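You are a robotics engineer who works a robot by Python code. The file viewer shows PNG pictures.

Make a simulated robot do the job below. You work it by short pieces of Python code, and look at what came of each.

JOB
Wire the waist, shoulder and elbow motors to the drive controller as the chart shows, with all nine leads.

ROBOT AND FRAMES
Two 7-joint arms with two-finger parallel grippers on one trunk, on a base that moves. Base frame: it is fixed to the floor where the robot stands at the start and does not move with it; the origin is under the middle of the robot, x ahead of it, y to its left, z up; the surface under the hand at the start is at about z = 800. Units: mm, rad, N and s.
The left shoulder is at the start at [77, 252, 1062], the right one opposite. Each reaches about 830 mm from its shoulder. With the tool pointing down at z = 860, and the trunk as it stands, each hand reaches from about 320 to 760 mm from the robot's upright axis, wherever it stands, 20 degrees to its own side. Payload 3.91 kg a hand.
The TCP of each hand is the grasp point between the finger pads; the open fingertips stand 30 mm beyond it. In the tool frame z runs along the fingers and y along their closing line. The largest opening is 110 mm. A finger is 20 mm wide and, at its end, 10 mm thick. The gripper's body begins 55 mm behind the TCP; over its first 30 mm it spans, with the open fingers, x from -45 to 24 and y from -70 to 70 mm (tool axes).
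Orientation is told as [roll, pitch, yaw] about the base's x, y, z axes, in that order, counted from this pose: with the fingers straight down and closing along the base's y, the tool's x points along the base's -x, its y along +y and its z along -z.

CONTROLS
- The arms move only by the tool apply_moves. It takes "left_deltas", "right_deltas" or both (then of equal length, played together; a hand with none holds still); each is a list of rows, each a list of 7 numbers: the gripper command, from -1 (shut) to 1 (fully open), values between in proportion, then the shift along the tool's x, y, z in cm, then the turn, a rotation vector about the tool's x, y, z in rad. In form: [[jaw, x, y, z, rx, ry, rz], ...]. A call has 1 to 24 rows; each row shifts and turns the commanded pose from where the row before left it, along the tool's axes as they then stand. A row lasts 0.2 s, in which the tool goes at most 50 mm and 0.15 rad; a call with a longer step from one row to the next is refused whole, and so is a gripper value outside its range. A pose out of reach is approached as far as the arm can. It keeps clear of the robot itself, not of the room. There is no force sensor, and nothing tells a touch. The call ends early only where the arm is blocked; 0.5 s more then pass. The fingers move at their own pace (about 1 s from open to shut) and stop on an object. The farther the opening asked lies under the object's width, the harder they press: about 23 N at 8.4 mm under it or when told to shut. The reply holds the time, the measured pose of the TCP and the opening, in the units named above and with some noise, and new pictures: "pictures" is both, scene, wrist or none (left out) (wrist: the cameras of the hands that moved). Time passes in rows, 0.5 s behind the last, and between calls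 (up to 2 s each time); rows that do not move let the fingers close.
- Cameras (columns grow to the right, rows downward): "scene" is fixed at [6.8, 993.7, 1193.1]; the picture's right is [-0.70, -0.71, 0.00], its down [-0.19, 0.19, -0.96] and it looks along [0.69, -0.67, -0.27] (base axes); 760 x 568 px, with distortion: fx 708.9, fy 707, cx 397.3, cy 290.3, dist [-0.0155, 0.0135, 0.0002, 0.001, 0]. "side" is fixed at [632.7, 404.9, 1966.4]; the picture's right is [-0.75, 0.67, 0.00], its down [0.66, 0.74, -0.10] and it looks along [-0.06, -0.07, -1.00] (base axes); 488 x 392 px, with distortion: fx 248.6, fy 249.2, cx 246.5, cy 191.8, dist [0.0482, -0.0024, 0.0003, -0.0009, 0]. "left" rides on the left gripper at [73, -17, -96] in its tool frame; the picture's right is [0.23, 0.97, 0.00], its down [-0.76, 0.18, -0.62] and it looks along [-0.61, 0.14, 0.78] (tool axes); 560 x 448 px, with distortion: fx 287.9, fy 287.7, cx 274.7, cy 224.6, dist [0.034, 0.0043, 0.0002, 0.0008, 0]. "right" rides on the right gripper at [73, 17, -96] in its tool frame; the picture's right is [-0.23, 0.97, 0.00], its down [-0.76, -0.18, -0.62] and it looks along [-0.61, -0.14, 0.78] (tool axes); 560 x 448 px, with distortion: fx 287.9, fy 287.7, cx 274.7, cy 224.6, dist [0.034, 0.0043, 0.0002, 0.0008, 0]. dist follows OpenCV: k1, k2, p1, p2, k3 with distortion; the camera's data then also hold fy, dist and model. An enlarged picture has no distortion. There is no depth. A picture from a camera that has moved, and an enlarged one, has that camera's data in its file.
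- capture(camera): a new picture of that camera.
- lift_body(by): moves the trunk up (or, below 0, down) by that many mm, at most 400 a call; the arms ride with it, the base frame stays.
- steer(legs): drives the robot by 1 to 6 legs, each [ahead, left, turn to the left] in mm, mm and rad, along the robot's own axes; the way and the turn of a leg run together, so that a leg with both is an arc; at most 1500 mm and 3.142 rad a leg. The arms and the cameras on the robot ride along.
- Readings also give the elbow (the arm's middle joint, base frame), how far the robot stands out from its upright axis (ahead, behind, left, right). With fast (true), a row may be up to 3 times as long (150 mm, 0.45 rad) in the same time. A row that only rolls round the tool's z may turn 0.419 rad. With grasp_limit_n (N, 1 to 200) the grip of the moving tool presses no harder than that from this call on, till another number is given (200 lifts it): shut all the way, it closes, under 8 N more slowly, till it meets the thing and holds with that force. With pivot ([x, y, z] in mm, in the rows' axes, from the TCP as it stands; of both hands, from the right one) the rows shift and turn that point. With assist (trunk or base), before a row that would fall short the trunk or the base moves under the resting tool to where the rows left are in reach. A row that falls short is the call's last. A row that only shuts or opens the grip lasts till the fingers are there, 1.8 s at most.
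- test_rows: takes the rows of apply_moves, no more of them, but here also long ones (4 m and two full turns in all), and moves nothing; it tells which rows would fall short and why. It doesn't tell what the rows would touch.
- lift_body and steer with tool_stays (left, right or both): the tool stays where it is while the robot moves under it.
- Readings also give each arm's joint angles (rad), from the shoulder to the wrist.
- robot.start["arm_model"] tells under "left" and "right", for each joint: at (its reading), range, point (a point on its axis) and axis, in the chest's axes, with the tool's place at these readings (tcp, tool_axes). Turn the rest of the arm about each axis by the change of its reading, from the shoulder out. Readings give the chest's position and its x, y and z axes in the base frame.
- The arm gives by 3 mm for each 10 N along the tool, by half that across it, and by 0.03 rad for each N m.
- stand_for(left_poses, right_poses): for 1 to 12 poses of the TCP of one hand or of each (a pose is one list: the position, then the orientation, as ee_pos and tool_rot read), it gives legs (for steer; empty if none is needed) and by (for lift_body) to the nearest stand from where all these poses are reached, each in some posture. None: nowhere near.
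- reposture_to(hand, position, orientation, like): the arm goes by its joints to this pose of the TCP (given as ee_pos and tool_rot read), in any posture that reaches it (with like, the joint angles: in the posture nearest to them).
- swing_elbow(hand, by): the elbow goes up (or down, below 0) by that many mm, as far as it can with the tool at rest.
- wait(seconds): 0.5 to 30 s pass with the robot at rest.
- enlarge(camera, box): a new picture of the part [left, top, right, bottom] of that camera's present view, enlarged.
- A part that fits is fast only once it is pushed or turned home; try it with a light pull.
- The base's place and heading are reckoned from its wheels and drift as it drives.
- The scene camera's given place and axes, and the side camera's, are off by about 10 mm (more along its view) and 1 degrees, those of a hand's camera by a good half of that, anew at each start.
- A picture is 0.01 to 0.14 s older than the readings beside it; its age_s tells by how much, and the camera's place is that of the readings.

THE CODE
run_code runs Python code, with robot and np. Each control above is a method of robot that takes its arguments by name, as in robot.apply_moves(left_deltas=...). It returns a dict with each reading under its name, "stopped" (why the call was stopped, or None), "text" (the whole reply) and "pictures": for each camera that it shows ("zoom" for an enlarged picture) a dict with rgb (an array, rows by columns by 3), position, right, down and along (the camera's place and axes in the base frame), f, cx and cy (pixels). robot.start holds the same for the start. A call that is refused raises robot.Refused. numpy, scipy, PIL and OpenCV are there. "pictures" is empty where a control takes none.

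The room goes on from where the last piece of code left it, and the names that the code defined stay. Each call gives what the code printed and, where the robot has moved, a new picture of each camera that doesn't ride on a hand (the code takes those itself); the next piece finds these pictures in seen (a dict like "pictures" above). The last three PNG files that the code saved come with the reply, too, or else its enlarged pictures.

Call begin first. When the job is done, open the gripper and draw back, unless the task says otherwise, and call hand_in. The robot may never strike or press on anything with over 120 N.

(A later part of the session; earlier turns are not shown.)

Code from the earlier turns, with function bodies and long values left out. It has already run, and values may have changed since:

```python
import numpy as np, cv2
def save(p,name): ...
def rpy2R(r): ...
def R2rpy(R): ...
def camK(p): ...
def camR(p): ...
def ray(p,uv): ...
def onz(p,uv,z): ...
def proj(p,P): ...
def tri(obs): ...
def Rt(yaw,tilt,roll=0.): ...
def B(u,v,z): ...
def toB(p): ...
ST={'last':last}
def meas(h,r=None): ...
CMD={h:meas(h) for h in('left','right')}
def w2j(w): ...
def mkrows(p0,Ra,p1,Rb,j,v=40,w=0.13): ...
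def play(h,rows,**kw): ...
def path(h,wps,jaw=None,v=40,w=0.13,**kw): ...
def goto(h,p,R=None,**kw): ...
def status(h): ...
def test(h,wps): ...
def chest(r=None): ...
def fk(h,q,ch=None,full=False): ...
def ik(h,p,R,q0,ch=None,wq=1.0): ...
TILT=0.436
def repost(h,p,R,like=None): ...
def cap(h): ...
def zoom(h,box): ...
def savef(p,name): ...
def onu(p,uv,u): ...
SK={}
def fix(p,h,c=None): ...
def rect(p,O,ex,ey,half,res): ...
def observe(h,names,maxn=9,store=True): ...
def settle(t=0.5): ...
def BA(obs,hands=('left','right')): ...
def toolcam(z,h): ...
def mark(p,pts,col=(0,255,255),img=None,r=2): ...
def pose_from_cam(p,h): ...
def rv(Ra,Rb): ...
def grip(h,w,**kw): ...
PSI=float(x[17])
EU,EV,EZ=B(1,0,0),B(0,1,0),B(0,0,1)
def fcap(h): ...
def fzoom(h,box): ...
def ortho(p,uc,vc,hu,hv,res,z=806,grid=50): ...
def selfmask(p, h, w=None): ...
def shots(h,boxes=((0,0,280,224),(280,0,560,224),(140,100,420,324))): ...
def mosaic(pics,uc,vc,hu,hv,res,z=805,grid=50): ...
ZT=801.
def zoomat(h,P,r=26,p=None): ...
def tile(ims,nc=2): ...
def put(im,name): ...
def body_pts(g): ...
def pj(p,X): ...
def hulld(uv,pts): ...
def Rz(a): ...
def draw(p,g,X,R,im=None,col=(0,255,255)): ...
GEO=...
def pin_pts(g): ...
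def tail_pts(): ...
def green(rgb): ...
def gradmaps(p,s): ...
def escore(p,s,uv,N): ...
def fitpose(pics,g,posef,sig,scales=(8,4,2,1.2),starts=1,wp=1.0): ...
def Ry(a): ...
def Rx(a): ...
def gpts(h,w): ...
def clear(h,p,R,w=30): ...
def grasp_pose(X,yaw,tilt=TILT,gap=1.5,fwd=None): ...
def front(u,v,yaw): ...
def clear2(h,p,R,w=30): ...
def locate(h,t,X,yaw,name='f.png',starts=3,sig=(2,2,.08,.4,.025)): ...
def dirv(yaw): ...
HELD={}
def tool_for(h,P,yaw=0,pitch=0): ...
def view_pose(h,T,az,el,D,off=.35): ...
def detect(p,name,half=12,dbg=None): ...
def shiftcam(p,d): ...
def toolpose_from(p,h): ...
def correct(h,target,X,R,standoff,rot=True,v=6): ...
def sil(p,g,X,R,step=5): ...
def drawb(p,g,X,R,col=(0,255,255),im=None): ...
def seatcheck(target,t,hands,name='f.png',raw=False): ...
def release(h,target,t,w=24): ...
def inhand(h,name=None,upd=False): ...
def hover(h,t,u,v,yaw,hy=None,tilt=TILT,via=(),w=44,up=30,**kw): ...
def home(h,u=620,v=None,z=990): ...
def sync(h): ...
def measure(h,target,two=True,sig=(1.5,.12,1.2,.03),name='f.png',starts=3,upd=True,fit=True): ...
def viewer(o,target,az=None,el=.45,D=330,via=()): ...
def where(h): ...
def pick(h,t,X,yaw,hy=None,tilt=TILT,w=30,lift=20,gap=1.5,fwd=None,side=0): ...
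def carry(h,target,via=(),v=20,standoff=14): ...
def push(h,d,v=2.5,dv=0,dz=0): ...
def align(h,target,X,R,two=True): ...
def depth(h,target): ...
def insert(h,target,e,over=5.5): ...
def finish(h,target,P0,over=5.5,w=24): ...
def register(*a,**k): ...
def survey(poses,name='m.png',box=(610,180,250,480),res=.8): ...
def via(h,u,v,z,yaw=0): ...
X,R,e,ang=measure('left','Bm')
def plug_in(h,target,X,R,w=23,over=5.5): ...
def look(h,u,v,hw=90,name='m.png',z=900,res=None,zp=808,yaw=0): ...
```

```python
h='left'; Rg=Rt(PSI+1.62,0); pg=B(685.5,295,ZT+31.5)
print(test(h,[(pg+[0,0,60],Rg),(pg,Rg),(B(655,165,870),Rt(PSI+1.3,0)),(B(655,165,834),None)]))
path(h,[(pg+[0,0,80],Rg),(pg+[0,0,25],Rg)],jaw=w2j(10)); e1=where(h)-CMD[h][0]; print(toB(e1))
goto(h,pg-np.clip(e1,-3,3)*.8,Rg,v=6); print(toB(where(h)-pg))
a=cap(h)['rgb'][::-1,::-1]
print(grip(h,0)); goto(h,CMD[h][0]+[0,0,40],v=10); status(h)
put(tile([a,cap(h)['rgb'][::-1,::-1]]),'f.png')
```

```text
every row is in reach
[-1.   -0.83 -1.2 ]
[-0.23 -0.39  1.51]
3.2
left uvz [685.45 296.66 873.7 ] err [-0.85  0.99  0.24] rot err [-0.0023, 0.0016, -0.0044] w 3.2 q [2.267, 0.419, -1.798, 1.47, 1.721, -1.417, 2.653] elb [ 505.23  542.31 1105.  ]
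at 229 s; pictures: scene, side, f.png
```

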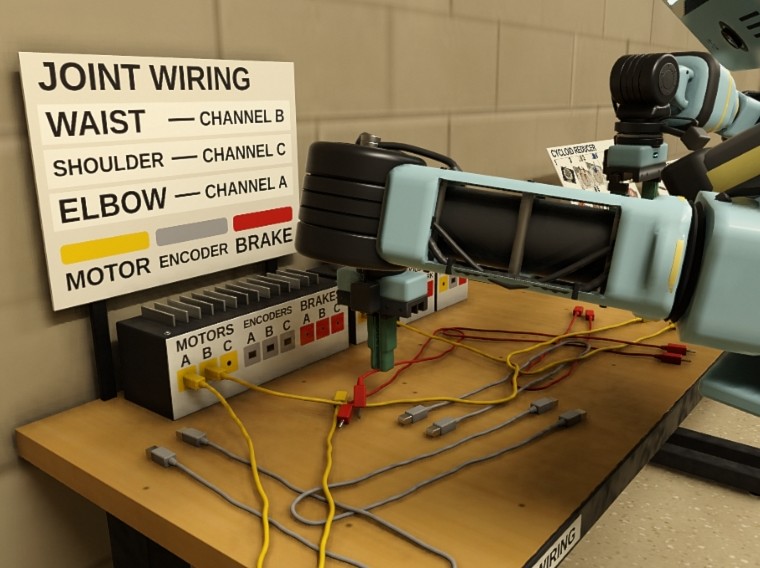

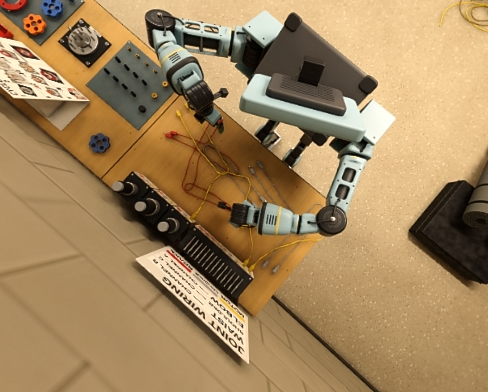

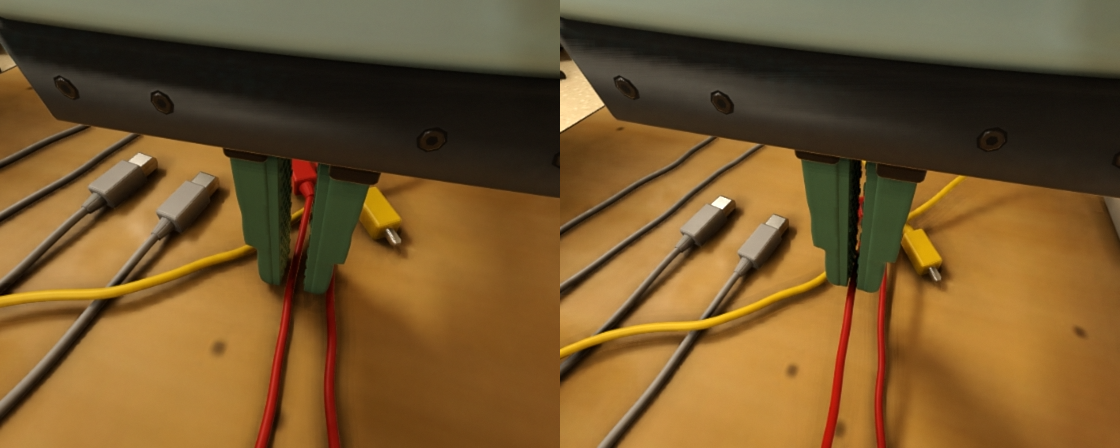

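```python
path(h,[(B(685,295,895),None),(B(668,215,895),Rt(PSI+1.45,0)),(B(664,200,870),None),(B(660,178,848),None),(B(657,160,835),None)],v=10)
grip(h,16); goto(h,CMD[h][0]+[0,0,50],v=12)
goto(h,B(680,230,920),Rt(PSI+.5,0))
q=look('left',690,260,140,z=950)
```

```text
at 239 s; pictures: scene, side, m.png
```

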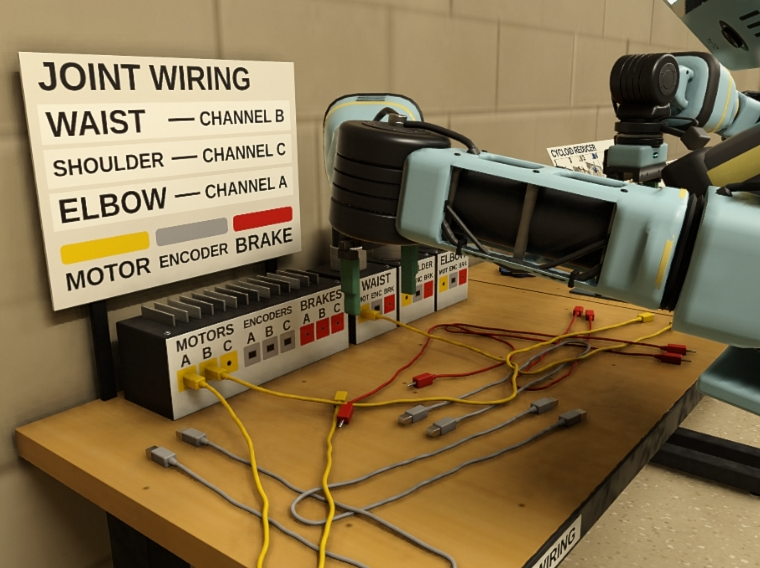

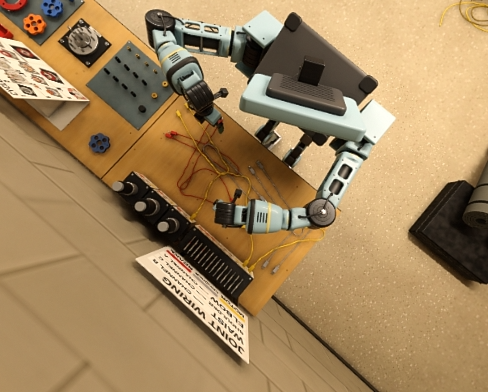

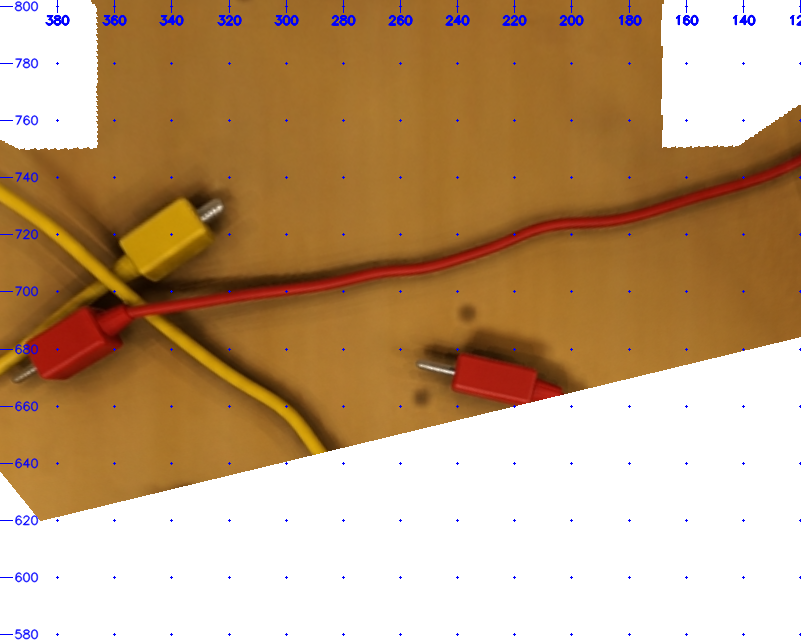

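```python
def pinch(h,u,v,yaw,w=12,tilt=0,zc=31.5,up=80):
    Rg=Rt(PSI+yaw,tilt); pg=B(u,v,ZT+1.5)-Rg@np.array([10*np.sign(tilt),0,30.]); 
    c=clear2(h,pg,Rg,w); assert min(c['box'],c['fins'],c['mot'],c['cam'])>3,c
    tx=test(h,[(pg+[0,0,up],Rg),(pg,Rg)]); assert 'every row' in tx,tx
    path(h,[(pg+[0,0,up],Rg),(pg+[0,0,25],Rg)],jaw=w2j(w)); e1=where(h)-CMD[h][0]
    goto(h,pg-np.clip(e1,-3,3)*.8,Rg,v=6); print('err',toB(where(h)-pg)); put(cap(h)['rgb'][::-1,::-1],'f0.png'); print('width',grip(h,0))
pinch(h,701.5,302,1.68,w=12)
path(h,[(B(701,302,890),None),(B(735,255,890),Rt(PSI+1.15,0)),(B(732,245,868),None),(B(724,226,848),None),(B(718,212,835),None)],v=10)
grip(h,16); goto(h,CMD[h][0]+[0,0,50],v=12)
goto(h,B(680,230,920),Rt(PSI+.5,0))
def look(h,u,v,hw=90,name='m.png',z=950,res=None,zp=808,yaw=0):
    d=dirv(yaw); goto(h,B(u,v,z)-d*(hw*.35-10),Rt(PSI+yaw,0),jaw=1); settle(); p=fcap(h); q=zoomat(h,B(u,v,zp),hw*1.15,p); q['mask']=selfmask(q,h)
    put(mosaic([q],u,v,hw*.7,hw,res or hw/400,z=zp,grid=20),name); return q
q=look('left',700,270,120,z=1000)
```

```text
err [-0.7  -1.4  -1.22]
width 2.8
at 255 s; pictures: scene, side, f0.png, m.png
```

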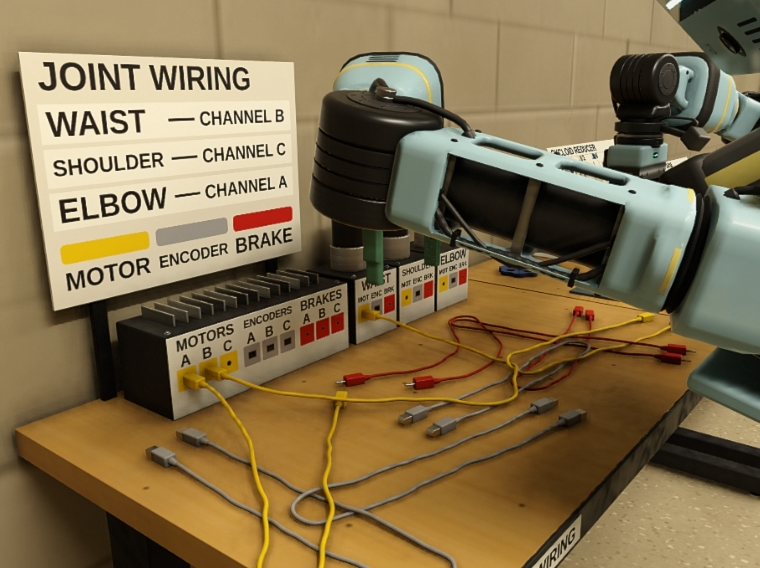

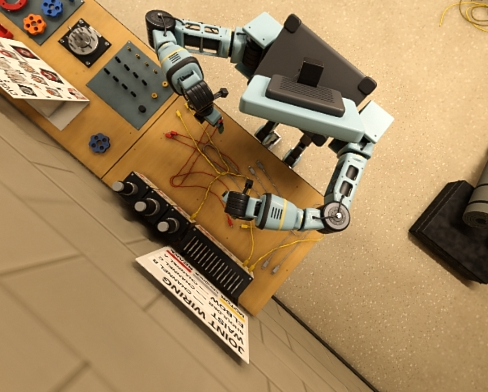

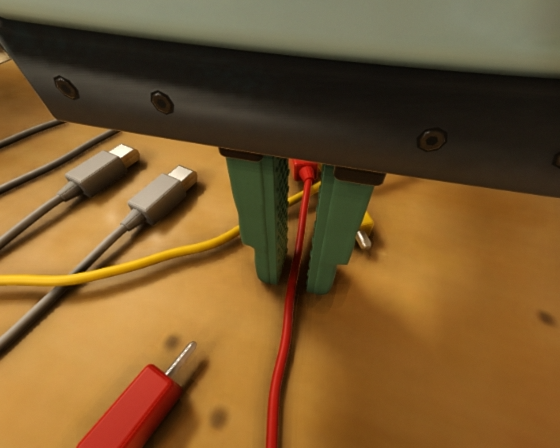

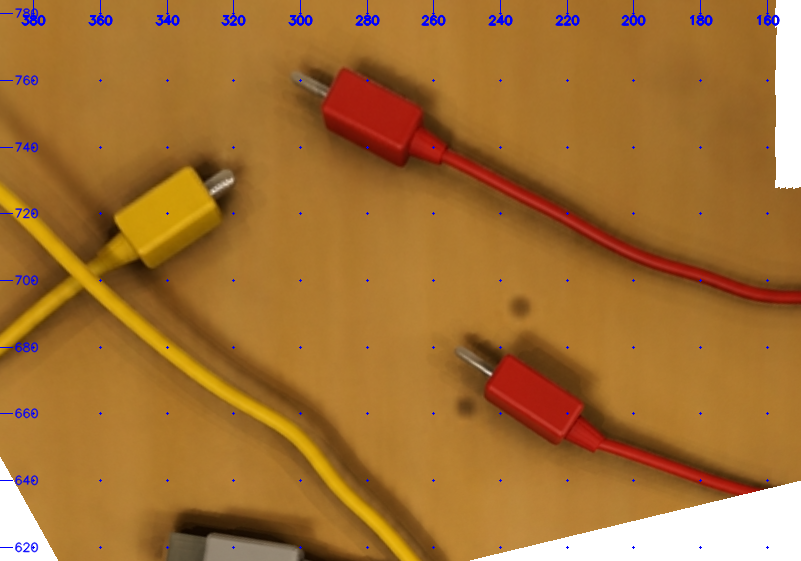

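```python
for t_ in 'ry': GEO[t_.upper()]=dict(GEO[t_],W=GEO[t_]['H'],H=GEO[t_]['W'])
def locate(h,t,X,yaw,name='f.png',starts=4,sig=(2,2,.08,.3,.02)):
    settle(); p=fcap(h); z=zoomat(h,X-dirv(yaw)*10,30,p); best=None
    for tt in([t] if t=='g' else [t.lower(),t.upper()]):
        X0=X.copy(); X0[2]=ZT+GEO[tt]['H']/2
        def pf(x): return X0+B(x[0],x[1],x[3]),Rz(PSI+yaw+x[2])@Ry(x[4])
        (X2,R2),x,sc_=fitpose([z],GEO[tt],pf,sig,starts=starts,wp=1.5)
        if best is None or sc_>best[0]: best=(sc_,tt,X2,R2,x)
    sc_,tt,X2,R2,x=best; ST['t']=tt
    put(tile([draw(z,GEO[tt],X2,R2)[::-1,::-1],p['rgb'][::-1,::-1]]),name)
    print(tt,'plug front',toB(X2),'yaw',round(yaw+x[2],3),'d',np.round(x,3).tolist(),'score',round(sc_,2)); ST['sc']=sc_; return X2,yaw+x[2]
def pick(h,t,X,yaw,hy=None,tilt=TILT,w=30,lift=20,gap=1.5,fwd=None,side=0):
    hy=yaw if hy is None else hy
    X2=X-17*dirv(yaw)+17*dirv(hy); fwd=(30*np.sin(tilt)+10*np.cos(tilt)+6.5) if fwd is None else fwd
    p,R=grasp_pose(X2+side*dirv(hy+np.pi/2),hy,tilt,gap,fwd); c=clear2(h,p,R,w)
    assert min(c['box'],c['fins'],c['mot'],c['cam'])>3,c
    goto(h,p+[0,0,24],R,jaw=w2j(w)); goto(h,p+[0,0,14],R,v=5); e1=where(h)-CMD[h][0]
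    goto(h,p-np.clip(e1,-3,3)*.8,R,v=5); pa=where(h); print('err',toB(e1),toB(pa-p))
    if pa[2]-p[2]>1.8: goto(h,CMD[h][0]-[0,0,pa[2]-p[2]],R); pa=where(h); print('err',toB(pa-p))
    ww=grip(h,0); t=t if t=='g' else (t.upper() if 11<ww<13.1 else t.lower())
    X2=X2.copy(); X2[2]=ZT+GEO[t]['H']/2-.3; Xt=R.T@(X2-pa); Xt[1]=0; HELD[h]=(t,Xt,R.T@Rz(PSI+hy))
    if lift: goto(h,CMD[h][0]+[0,0,lift],R,v=12)
    print(t,'width',ww,ST['last'][h+'_width'],'Xt',Xt)
    raw=cap(h); z=toolcam(raw,h); uv=proj(z,Xt-HELD[h][2][:,0]*8)[0]; z=toolcam(zoom(h,[uv[0]-55,uv[1]-44,uv[0]+55,uv[1]+44]),h)
    put(tile([draw(z,GEO[t],Xt,HELD[h][2])[::-1,::-1],raw['rgb'][::-1,::-1]]),'f1.png')
    assert 11<ST['last'][h+'_width']<15.3
X,yaw=hover('left','r',749,278,1.08,w=36); assert ST['sc']>.55
pick('left','r',X,yaw)
```

```text
left uvz [744.61 263.09 864.3 ] err [ 1.85 -3.24  0.38] rot err [0.0041, -0.0006, 0.0] w 36.2 q [2.283, 0.087, -1.89, 1.148, 1.456, -1.587, 2.138] elb [ 523.69  434.8  1094.7 ]
r plug front [755.3  291.78 807.31] yaw 1.085 d [-0.303, 1.435, 0.005, -0.088, -0.006] score 0.78
err [ 1.21 -2.37  0.65] [0.09 1.97 0.7 ]
r width 14.0 14.0 Xt [-12.35   0.    36.12]
at 264 s; pictures: scene, side, f.png, f1.png
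```

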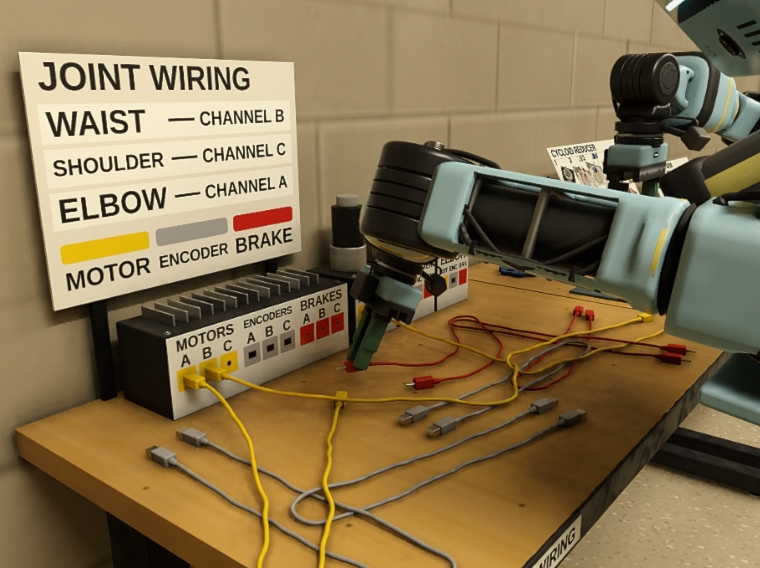

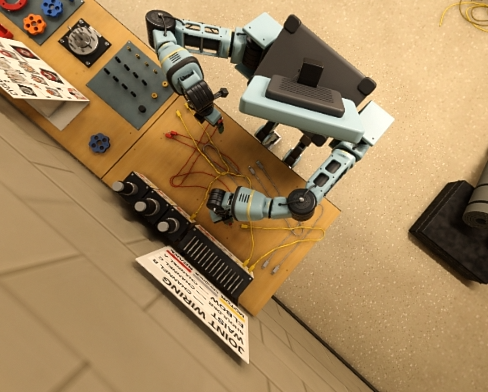

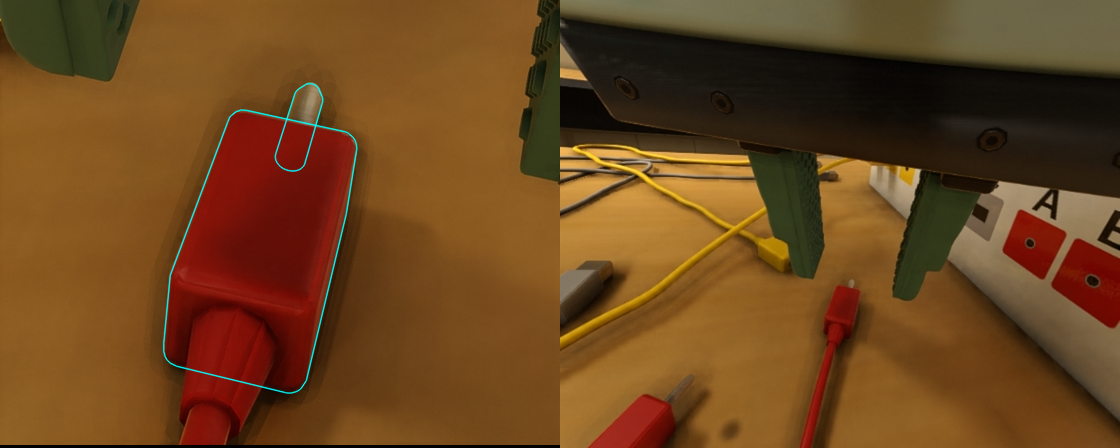

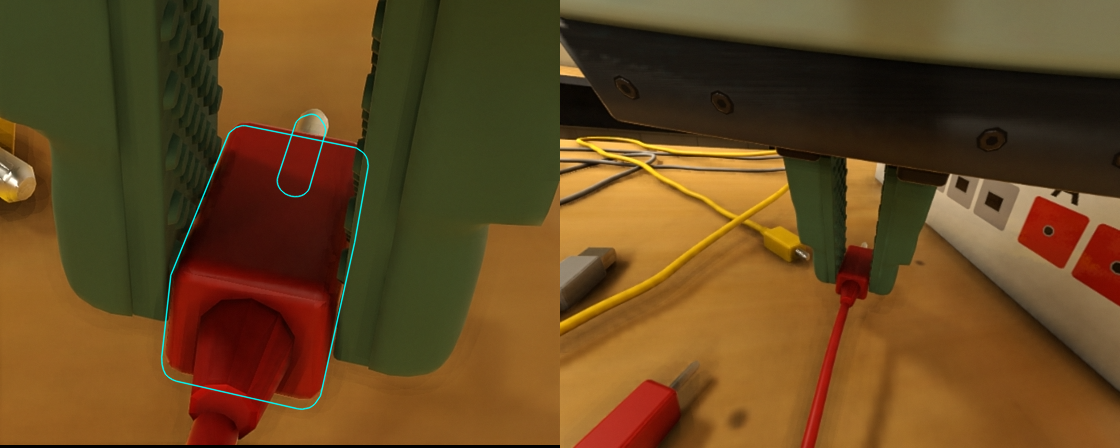

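```python
carry('left','Bb',via=[via('left',775,260,855,.6)],v=15)
viewer('right','Bb',via=[(B(680,0,1010),Rt(PSI+.6,.6))])
X,R,e,ang=measure('left','Bb'); status('left')
```

```text
Traceback (most recent call last):
  File "code47", line 3, in <module>
    viewer('right','Bb',via=[(B(680,0,1010),Rt(PSI+.6,.6))])
    ~~~~~~^^^^^^^^^^^^^^^^^^^^^^^^^^^^^^^^^^^^^^^^^^^^^^^^^^
  File "code36", line 21, in viewer
    pv,Rv=view_pose(o,SK[target]-12*EU,az,el,D); c=clear2(o,pv,Rv,0); assert min(c.values())>15,c
                                                                             ^^^^^^^^^^^^^^^^^^
AssertionError: {'box': 64.0, 'fins': 115.9, 'mot': 10.2, 'chart': 106.0, 'table': 145.9, 'cam': 166.4}
at 267 s; pictures: scene, side
```

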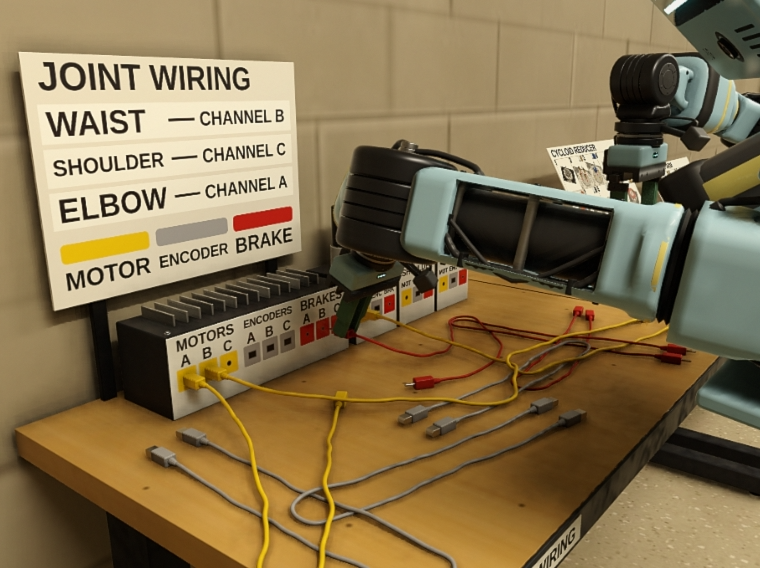

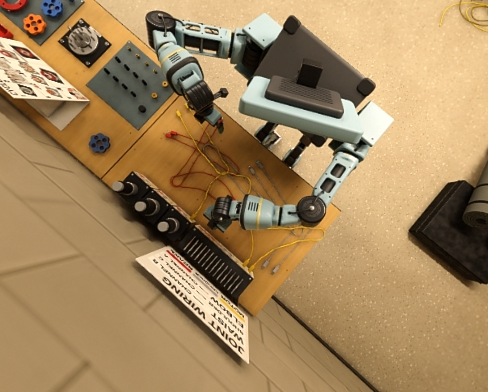

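```python
def viewer(o,target,az=None,el=.45,D=330,via=()):
    sg=1 if o=='right' else -1; tx=''
    for DD in(D,D+60,D+120):
        for a in([az] if az is not None else [sg*k for k in(1.2,1.14,1.08,1.0)]):
            pv,Rv=view_pose(o,SK[target]-12*EU,a,el,DD); c=clear2(o,pv,Rv,0)
            if min(c.values())<24: continue
            wps=list(via)+[(pv+B(-50,0,25),Rv),(pv,Rv)]; tx=test(o,wps)
            if 'every row' in tx: path(o,wps,jaw=-1); return
    raise RuntimeError('no view '+tx)
viewer('right','Bb',via=[(B(660,0,1010),Rt(PSI+.6,.6))])
X,R,e,ang=measure('left','Bb'); status('left')
```

```text
tip-socket [-13.39  -1.08   1.47] rpy [-0.001, -0.009, -0.001] d [1.704, -0.014, -0.268, -0.006] score 0.55 Xt [-13.79  -0.01  37.08] nreg 4
left uvz [792.61 236.57 879.1 ] err [-1.64  0.09  1.04] rot err [0.0001, -0.001, -0.0004] w 14.0 q [2.262, 0.206, -1.833, 1.218, 1.379, -1.173, 1.1] elb [ 522.79  474.68 1097.1 ]
at 270 s; pictures: scene, side, f.png
```

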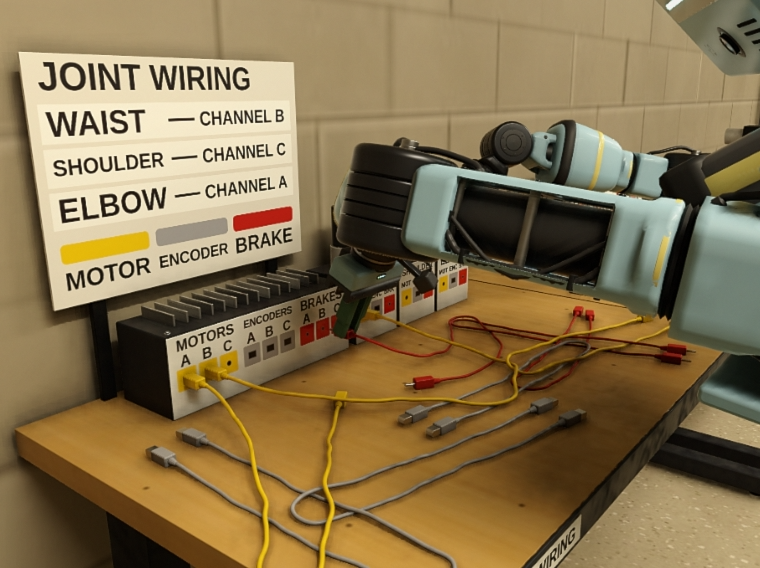

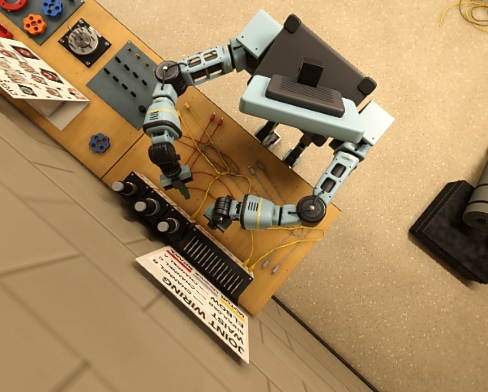

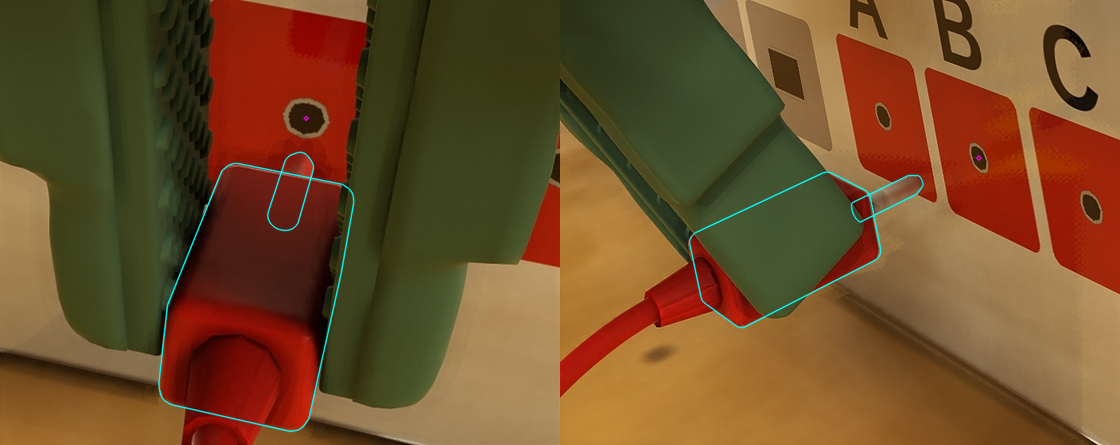

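```python
import os
def plug_in(h,target,X,R,w=23,over=5.5):
    e=align(h,target,X,R); P0,e3,x=insert(h,target,e,over); l=GEO[HELD[h][0]]['l']; ST['P0']=P0
    if x[0]<-.5 and e3[0]<l-.6 or abs(x[0])>1.3: raise RuntimeError('check seat')
    x=finish(h,target,P0,over,w)
    for n in('f.png','f2.png','f1.png','f0.png'):
        if os.path.exists(n): os.remove(n)
    return x
x=plug_in('left','Bb',X,R)
```

```text
tip-socket [-4.71 -1.01 -0.21] rpy [0.001, 0.001, -0.002] d [0.174, 0.017, -0.113, -0.004] score 0.56 Xt [-13.9    0.02  37.25] nreg 4
tip-socket [-5.11  0.13 -0.35] rpy [0.001, 0.001, 0.0] d [-0.078, 0.031, 0.035, 0.002] score 0.57 Xt [-13.84   0.03  37.19] nreg 4
tip-socket [4.09 0.02 0.08] rpy [0.002, 0.006, -0.001] d [0.0, 0.0, 0.0, 0.0] score 0 Xt [-13.84   0.03  37.19] nreg 4
tip-socket [13.68  0.01 -0.09] rpy [0.005, 0.013, 0.001] d [0.0, 0.0, 0.0, 0.0] score 0 Xt [-13.84   0.03  37.19] nreg 4
Bb front face - socket [0.966, 0.861, -0.433, 0.022, 0.037, 0.007] score 0.55
tip-socket [13.66  0.01 -0.07] rpy [0.005, 0.013, 0.001] d [0.0, 0.0, 0.0, 0.0] score 0 Xt [-13.84   0.03  37.19] nreg 4
tip-socket [13.62  0.01  0.02] rpy [0.002, 0.0, 0.001] d [0.0, 0.0, 0.0, 0.0] score 0 Xt [-13.84   0.03  37.19] nreg 4
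pull test: moved -0.04
Bb front face - socket [0.656, -0.113, 0.402, 0.002, -0.006, -0.011] score 0.81
at 284 s; pictures: scene, side, f3.png
```

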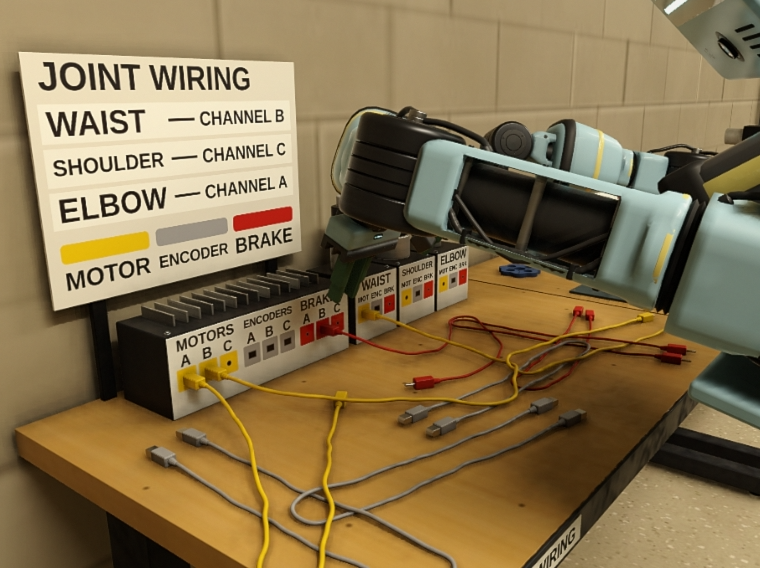

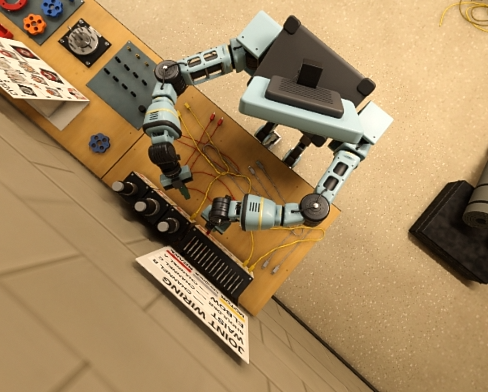

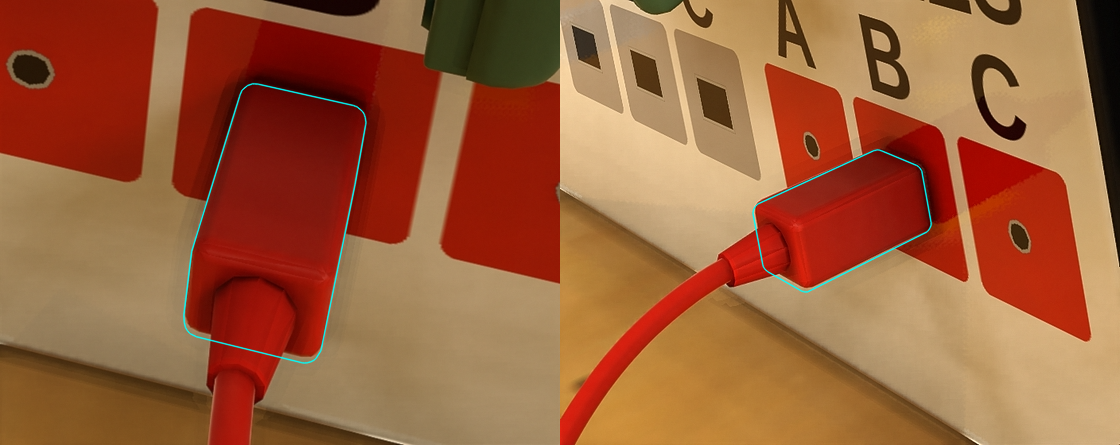

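```python
for t_ in 'rgy': GEO[t_].update(W=14.6,H=12.6,L=27.7)
for t_ in 'ry': GEO[t_.upper()]=dict(GEO[t_],W=GEO[t_]['H'],H=GEO[t_]['W'])
def away(h,du=-70,dv=None,dz=40):
    dv=(-40 if h=='right' else 40) if dv is None else dv
    goto(h,CMD[h][0]+B(du,dv,dz))
away('left'); home('left'); away('right')
X,yaw=hover('right','r',664,230,1.0,w=36); assert ST['sc']>.55
pick('right','r',X,yaw)
```

```text
right uvz [655.58 217.63 865.6 ] err [-1.27 -1.24  1.68] rot err [0.0015, 0.0033, 0.0013] w 36.1 q [2.093, 0.304, -1.581, 1.648, 1.379, -1.14, 0.367] elb [ 509.73 -139.85 1042.9 ]
R plug front [671.81 244.62 808.53] yaw 0.976 d [0.25, 2.842, -0.024, 0.233, -0.014] score 0.77
err [-1.01 -0.35  1.38] [-0.42  0.14 -0.17]
R width 11.8 11.8 Xt [-14.83   0.    35.31]
at 296 s; pictures: scene, side, f.png, f1.png
```

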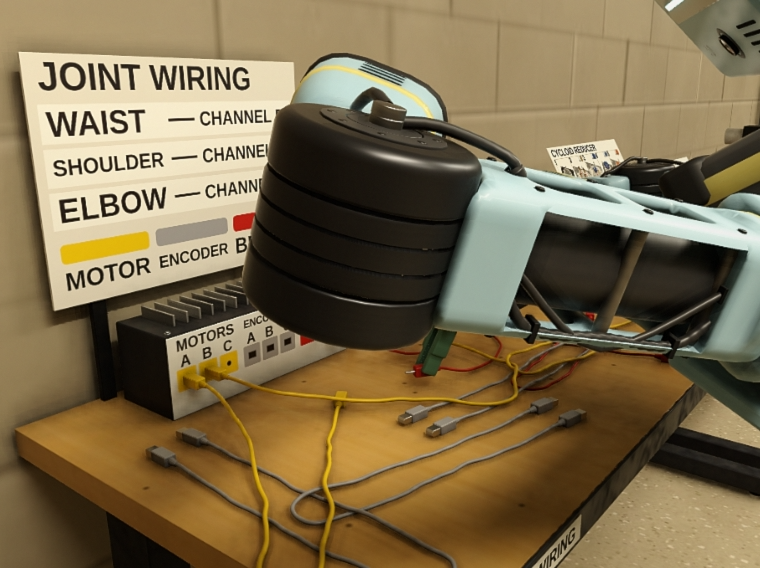

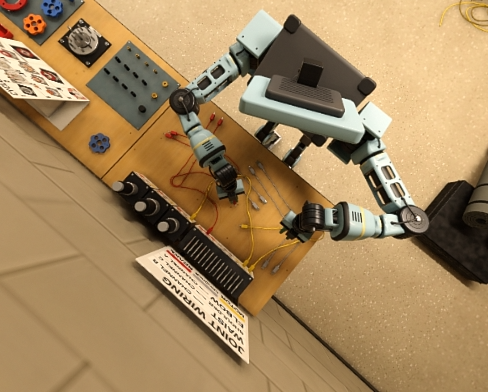

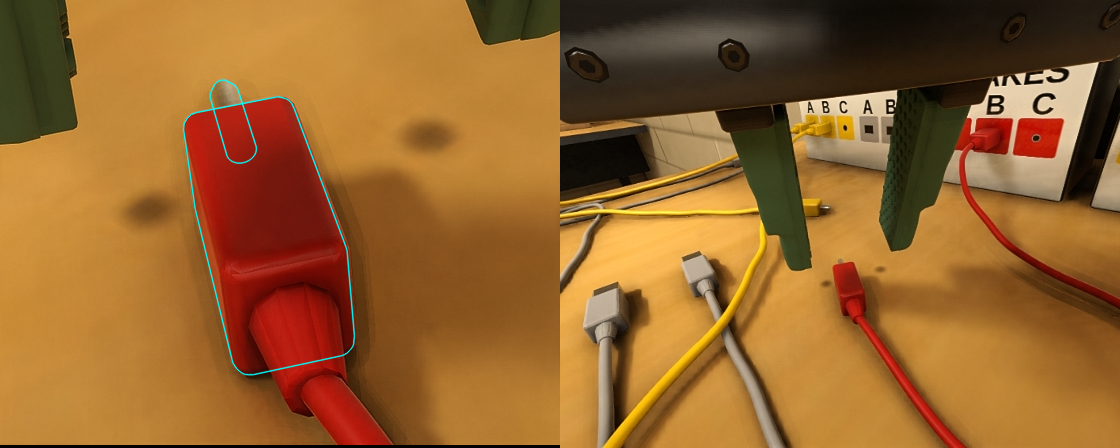

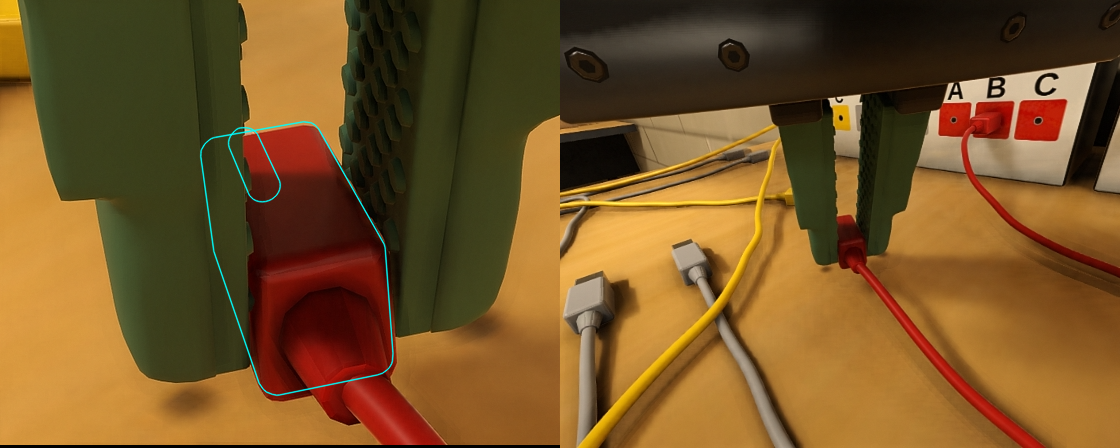

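```python
carry('right','Wb',via=[via('right',700,215,870,.7),via('right',770,150,885,.1),via('right',780,80,875,-.1)],v=15)
viewer('left','Wb')
X,R,e,ang=measure('right','Wb'); status('right')
```

```text
tip-socket [-15.43  -0.7    0.62] rpy [0.0, 0.001, -0.001] d [-0.839, -0.006, -0.009, -0.002] score 0.48 Xt [-14.06  -0.01  34.96] nreg 4
right uvz [791.85  74.53 877.3 ] err [-0.5  -0.21  0.93] rot err [-0.001, 0.0009, 0.0002] w 11.8 q [2.126, 0.349, -1.616, 1.302, 1.216, -1.278, 1.004] elb [ 507.76 -156.74 1063.2 ]
at 303 s; pictures: scene, side, f.png
```

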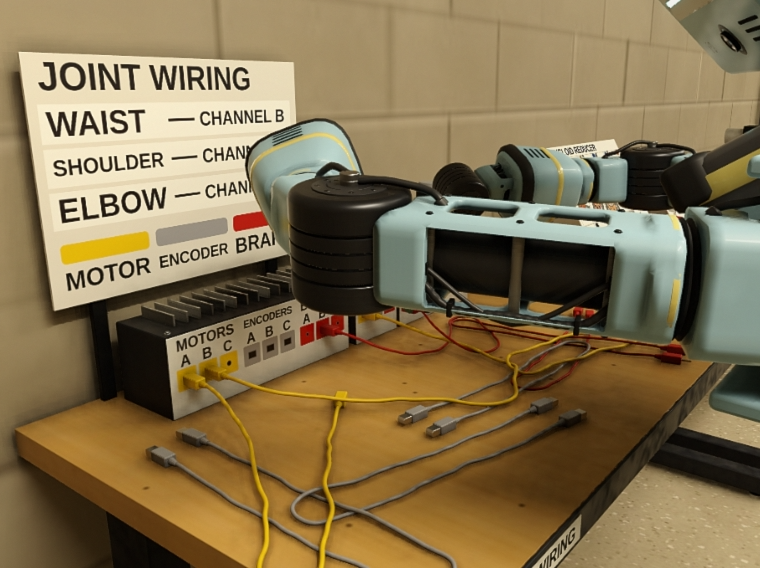

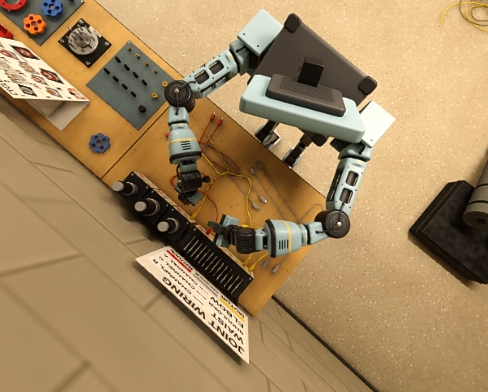

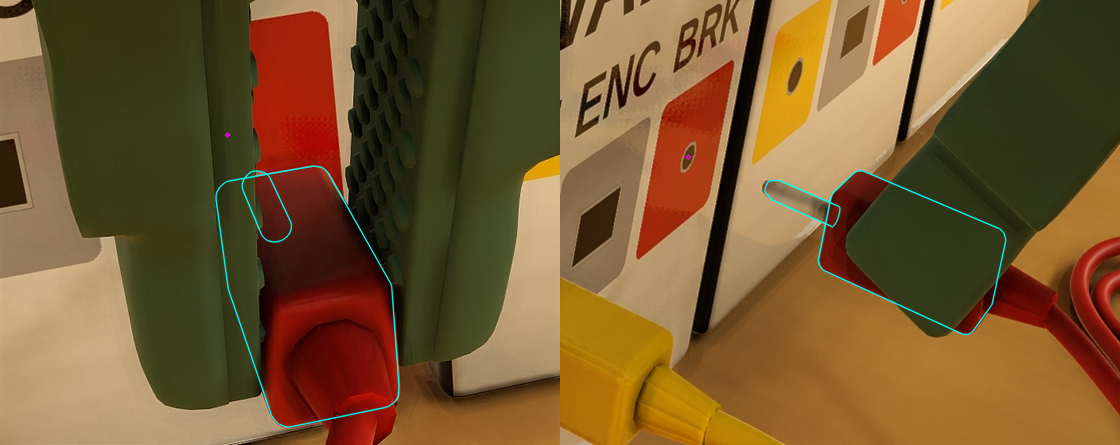

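```python
x=plug_in('right','Wb',X,R)
away('left'); away('right')
PICS=survey([('right',620,50),('right',490,-60),('left',640,380),('left',490,330)])
```

```text
tip-socket [-5.31 -0.21 -0.51] rpy [0.0, -0.0, -0.001] d [0.091, -0.019, -0.036, -0.001] score 0.5 Xt [-14.13  -0.02  35.03] nreg 4
tip-socket [ 4.04 -0.07 -0.02] rpy [-0.003, 0.002, -0.005] d [0.0, 0.0, 0.0, 0.0] score 0 Xt [-14.13  -0.02  35.03] nreg 4
tip-socket [13.42  0.01 -0.12] rpy [-0.004, 0.013, -0.004] d [0.0, 0.0, 0.0, 0.0] score 0 Xt [-14.13  -0.02  35.03] nreg 4
Wb front face - socket [0.645, -0.136, -0.106, 0.003, -0.004, 0.004] score 0.47
tip-socket [13.42  0.01 -0.13] rpy [-0.004, 0.013, -0.004] d [0.0, 0.0, 0.0, 0.0] score 0 Xt [-14.13  -0.02  35.03] nreg 4
tip-socket [13.41  0.01 -0.03] rpy [-0.001, -0.006, -0.003] d [0.0, 0.0, 0.0, 0.0] score 0 Xt [-14.13  -0.02  35.03] nreg 4
pull test: moved -0.01
Wb front face - socket [0.549, 0.115, 0.106, -0.0, 0.005, 0.027] score 0.81
at 326 s; pictures: scene, side, f3.png, m.png
```

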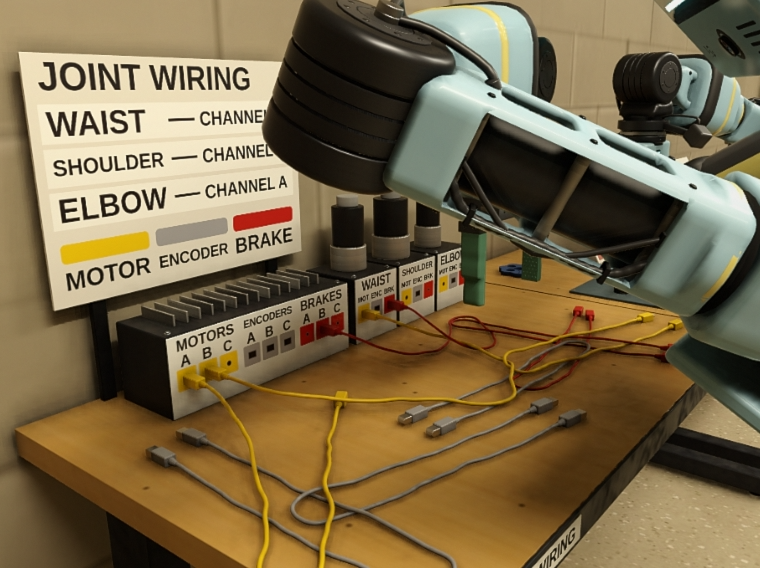

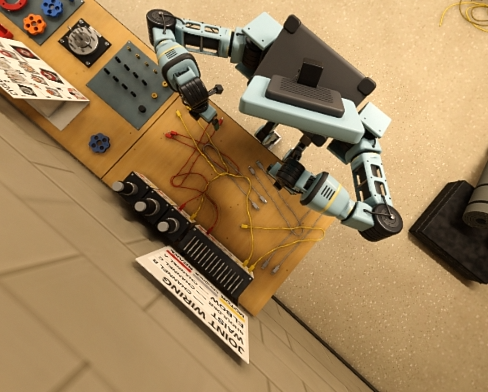

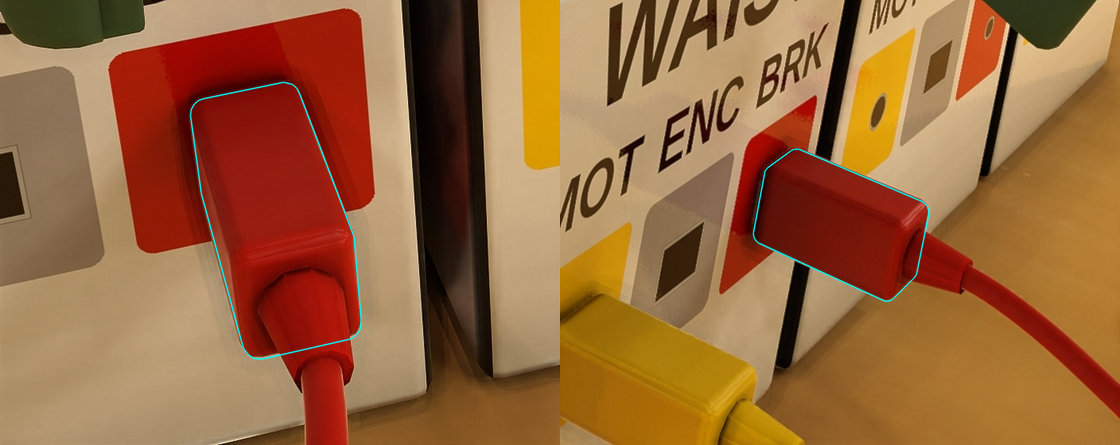

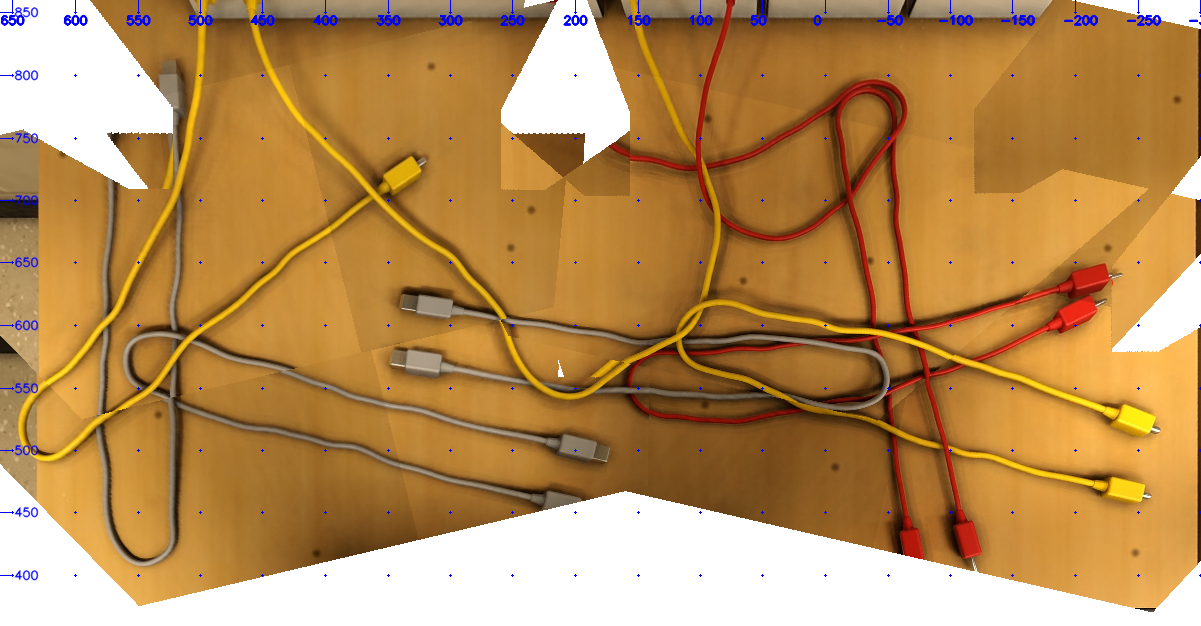

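```python
TP={}
def LP(nm): return SK[nm]+EZ*24
def grab(h,nms):
    settle(); d,n=register(h,nms[len(nms)//2],nmax=6); p=fcap(h)
    for nm in nms:
        z=shiftcam(zoomat(h,LP(nm),22,p),d); im,_=rect(z,LP(nm),-EV,-EZ,(16,9),.1); TP[nm]=im
for h,v,nms in(('right',-125,['Em','Ee','Eb']),('right',-10,['Sm','Se','Sb']),('right',104,['Wm','We','Wb'])):
    goto(h,B(740,v,930),Rt(PSI,.6),jaw=1); grab(h,nms)
home('right')
for h,v,nms in(('left',240,['Ab','Bb','Cb']),('left',346,['Ae','Be','Ce']),('left',452,['Am','Bm','Cm'])):
    goto(h,B(740,v,930),Rt(PSI,.6),jaw=1); grab(h,nms)
home('left')
put(tile([TP[n] for n in ['Am','Bm','Cm','Ae','Be','Ce','Ab','Bb','Cb','Wm','We','Wb','Sm','Se','Sb','Em','Ee','Eb']],3)[::2,::2],'f.png')
```

```text
at 340 s; pictures: scene, side, f.png
```

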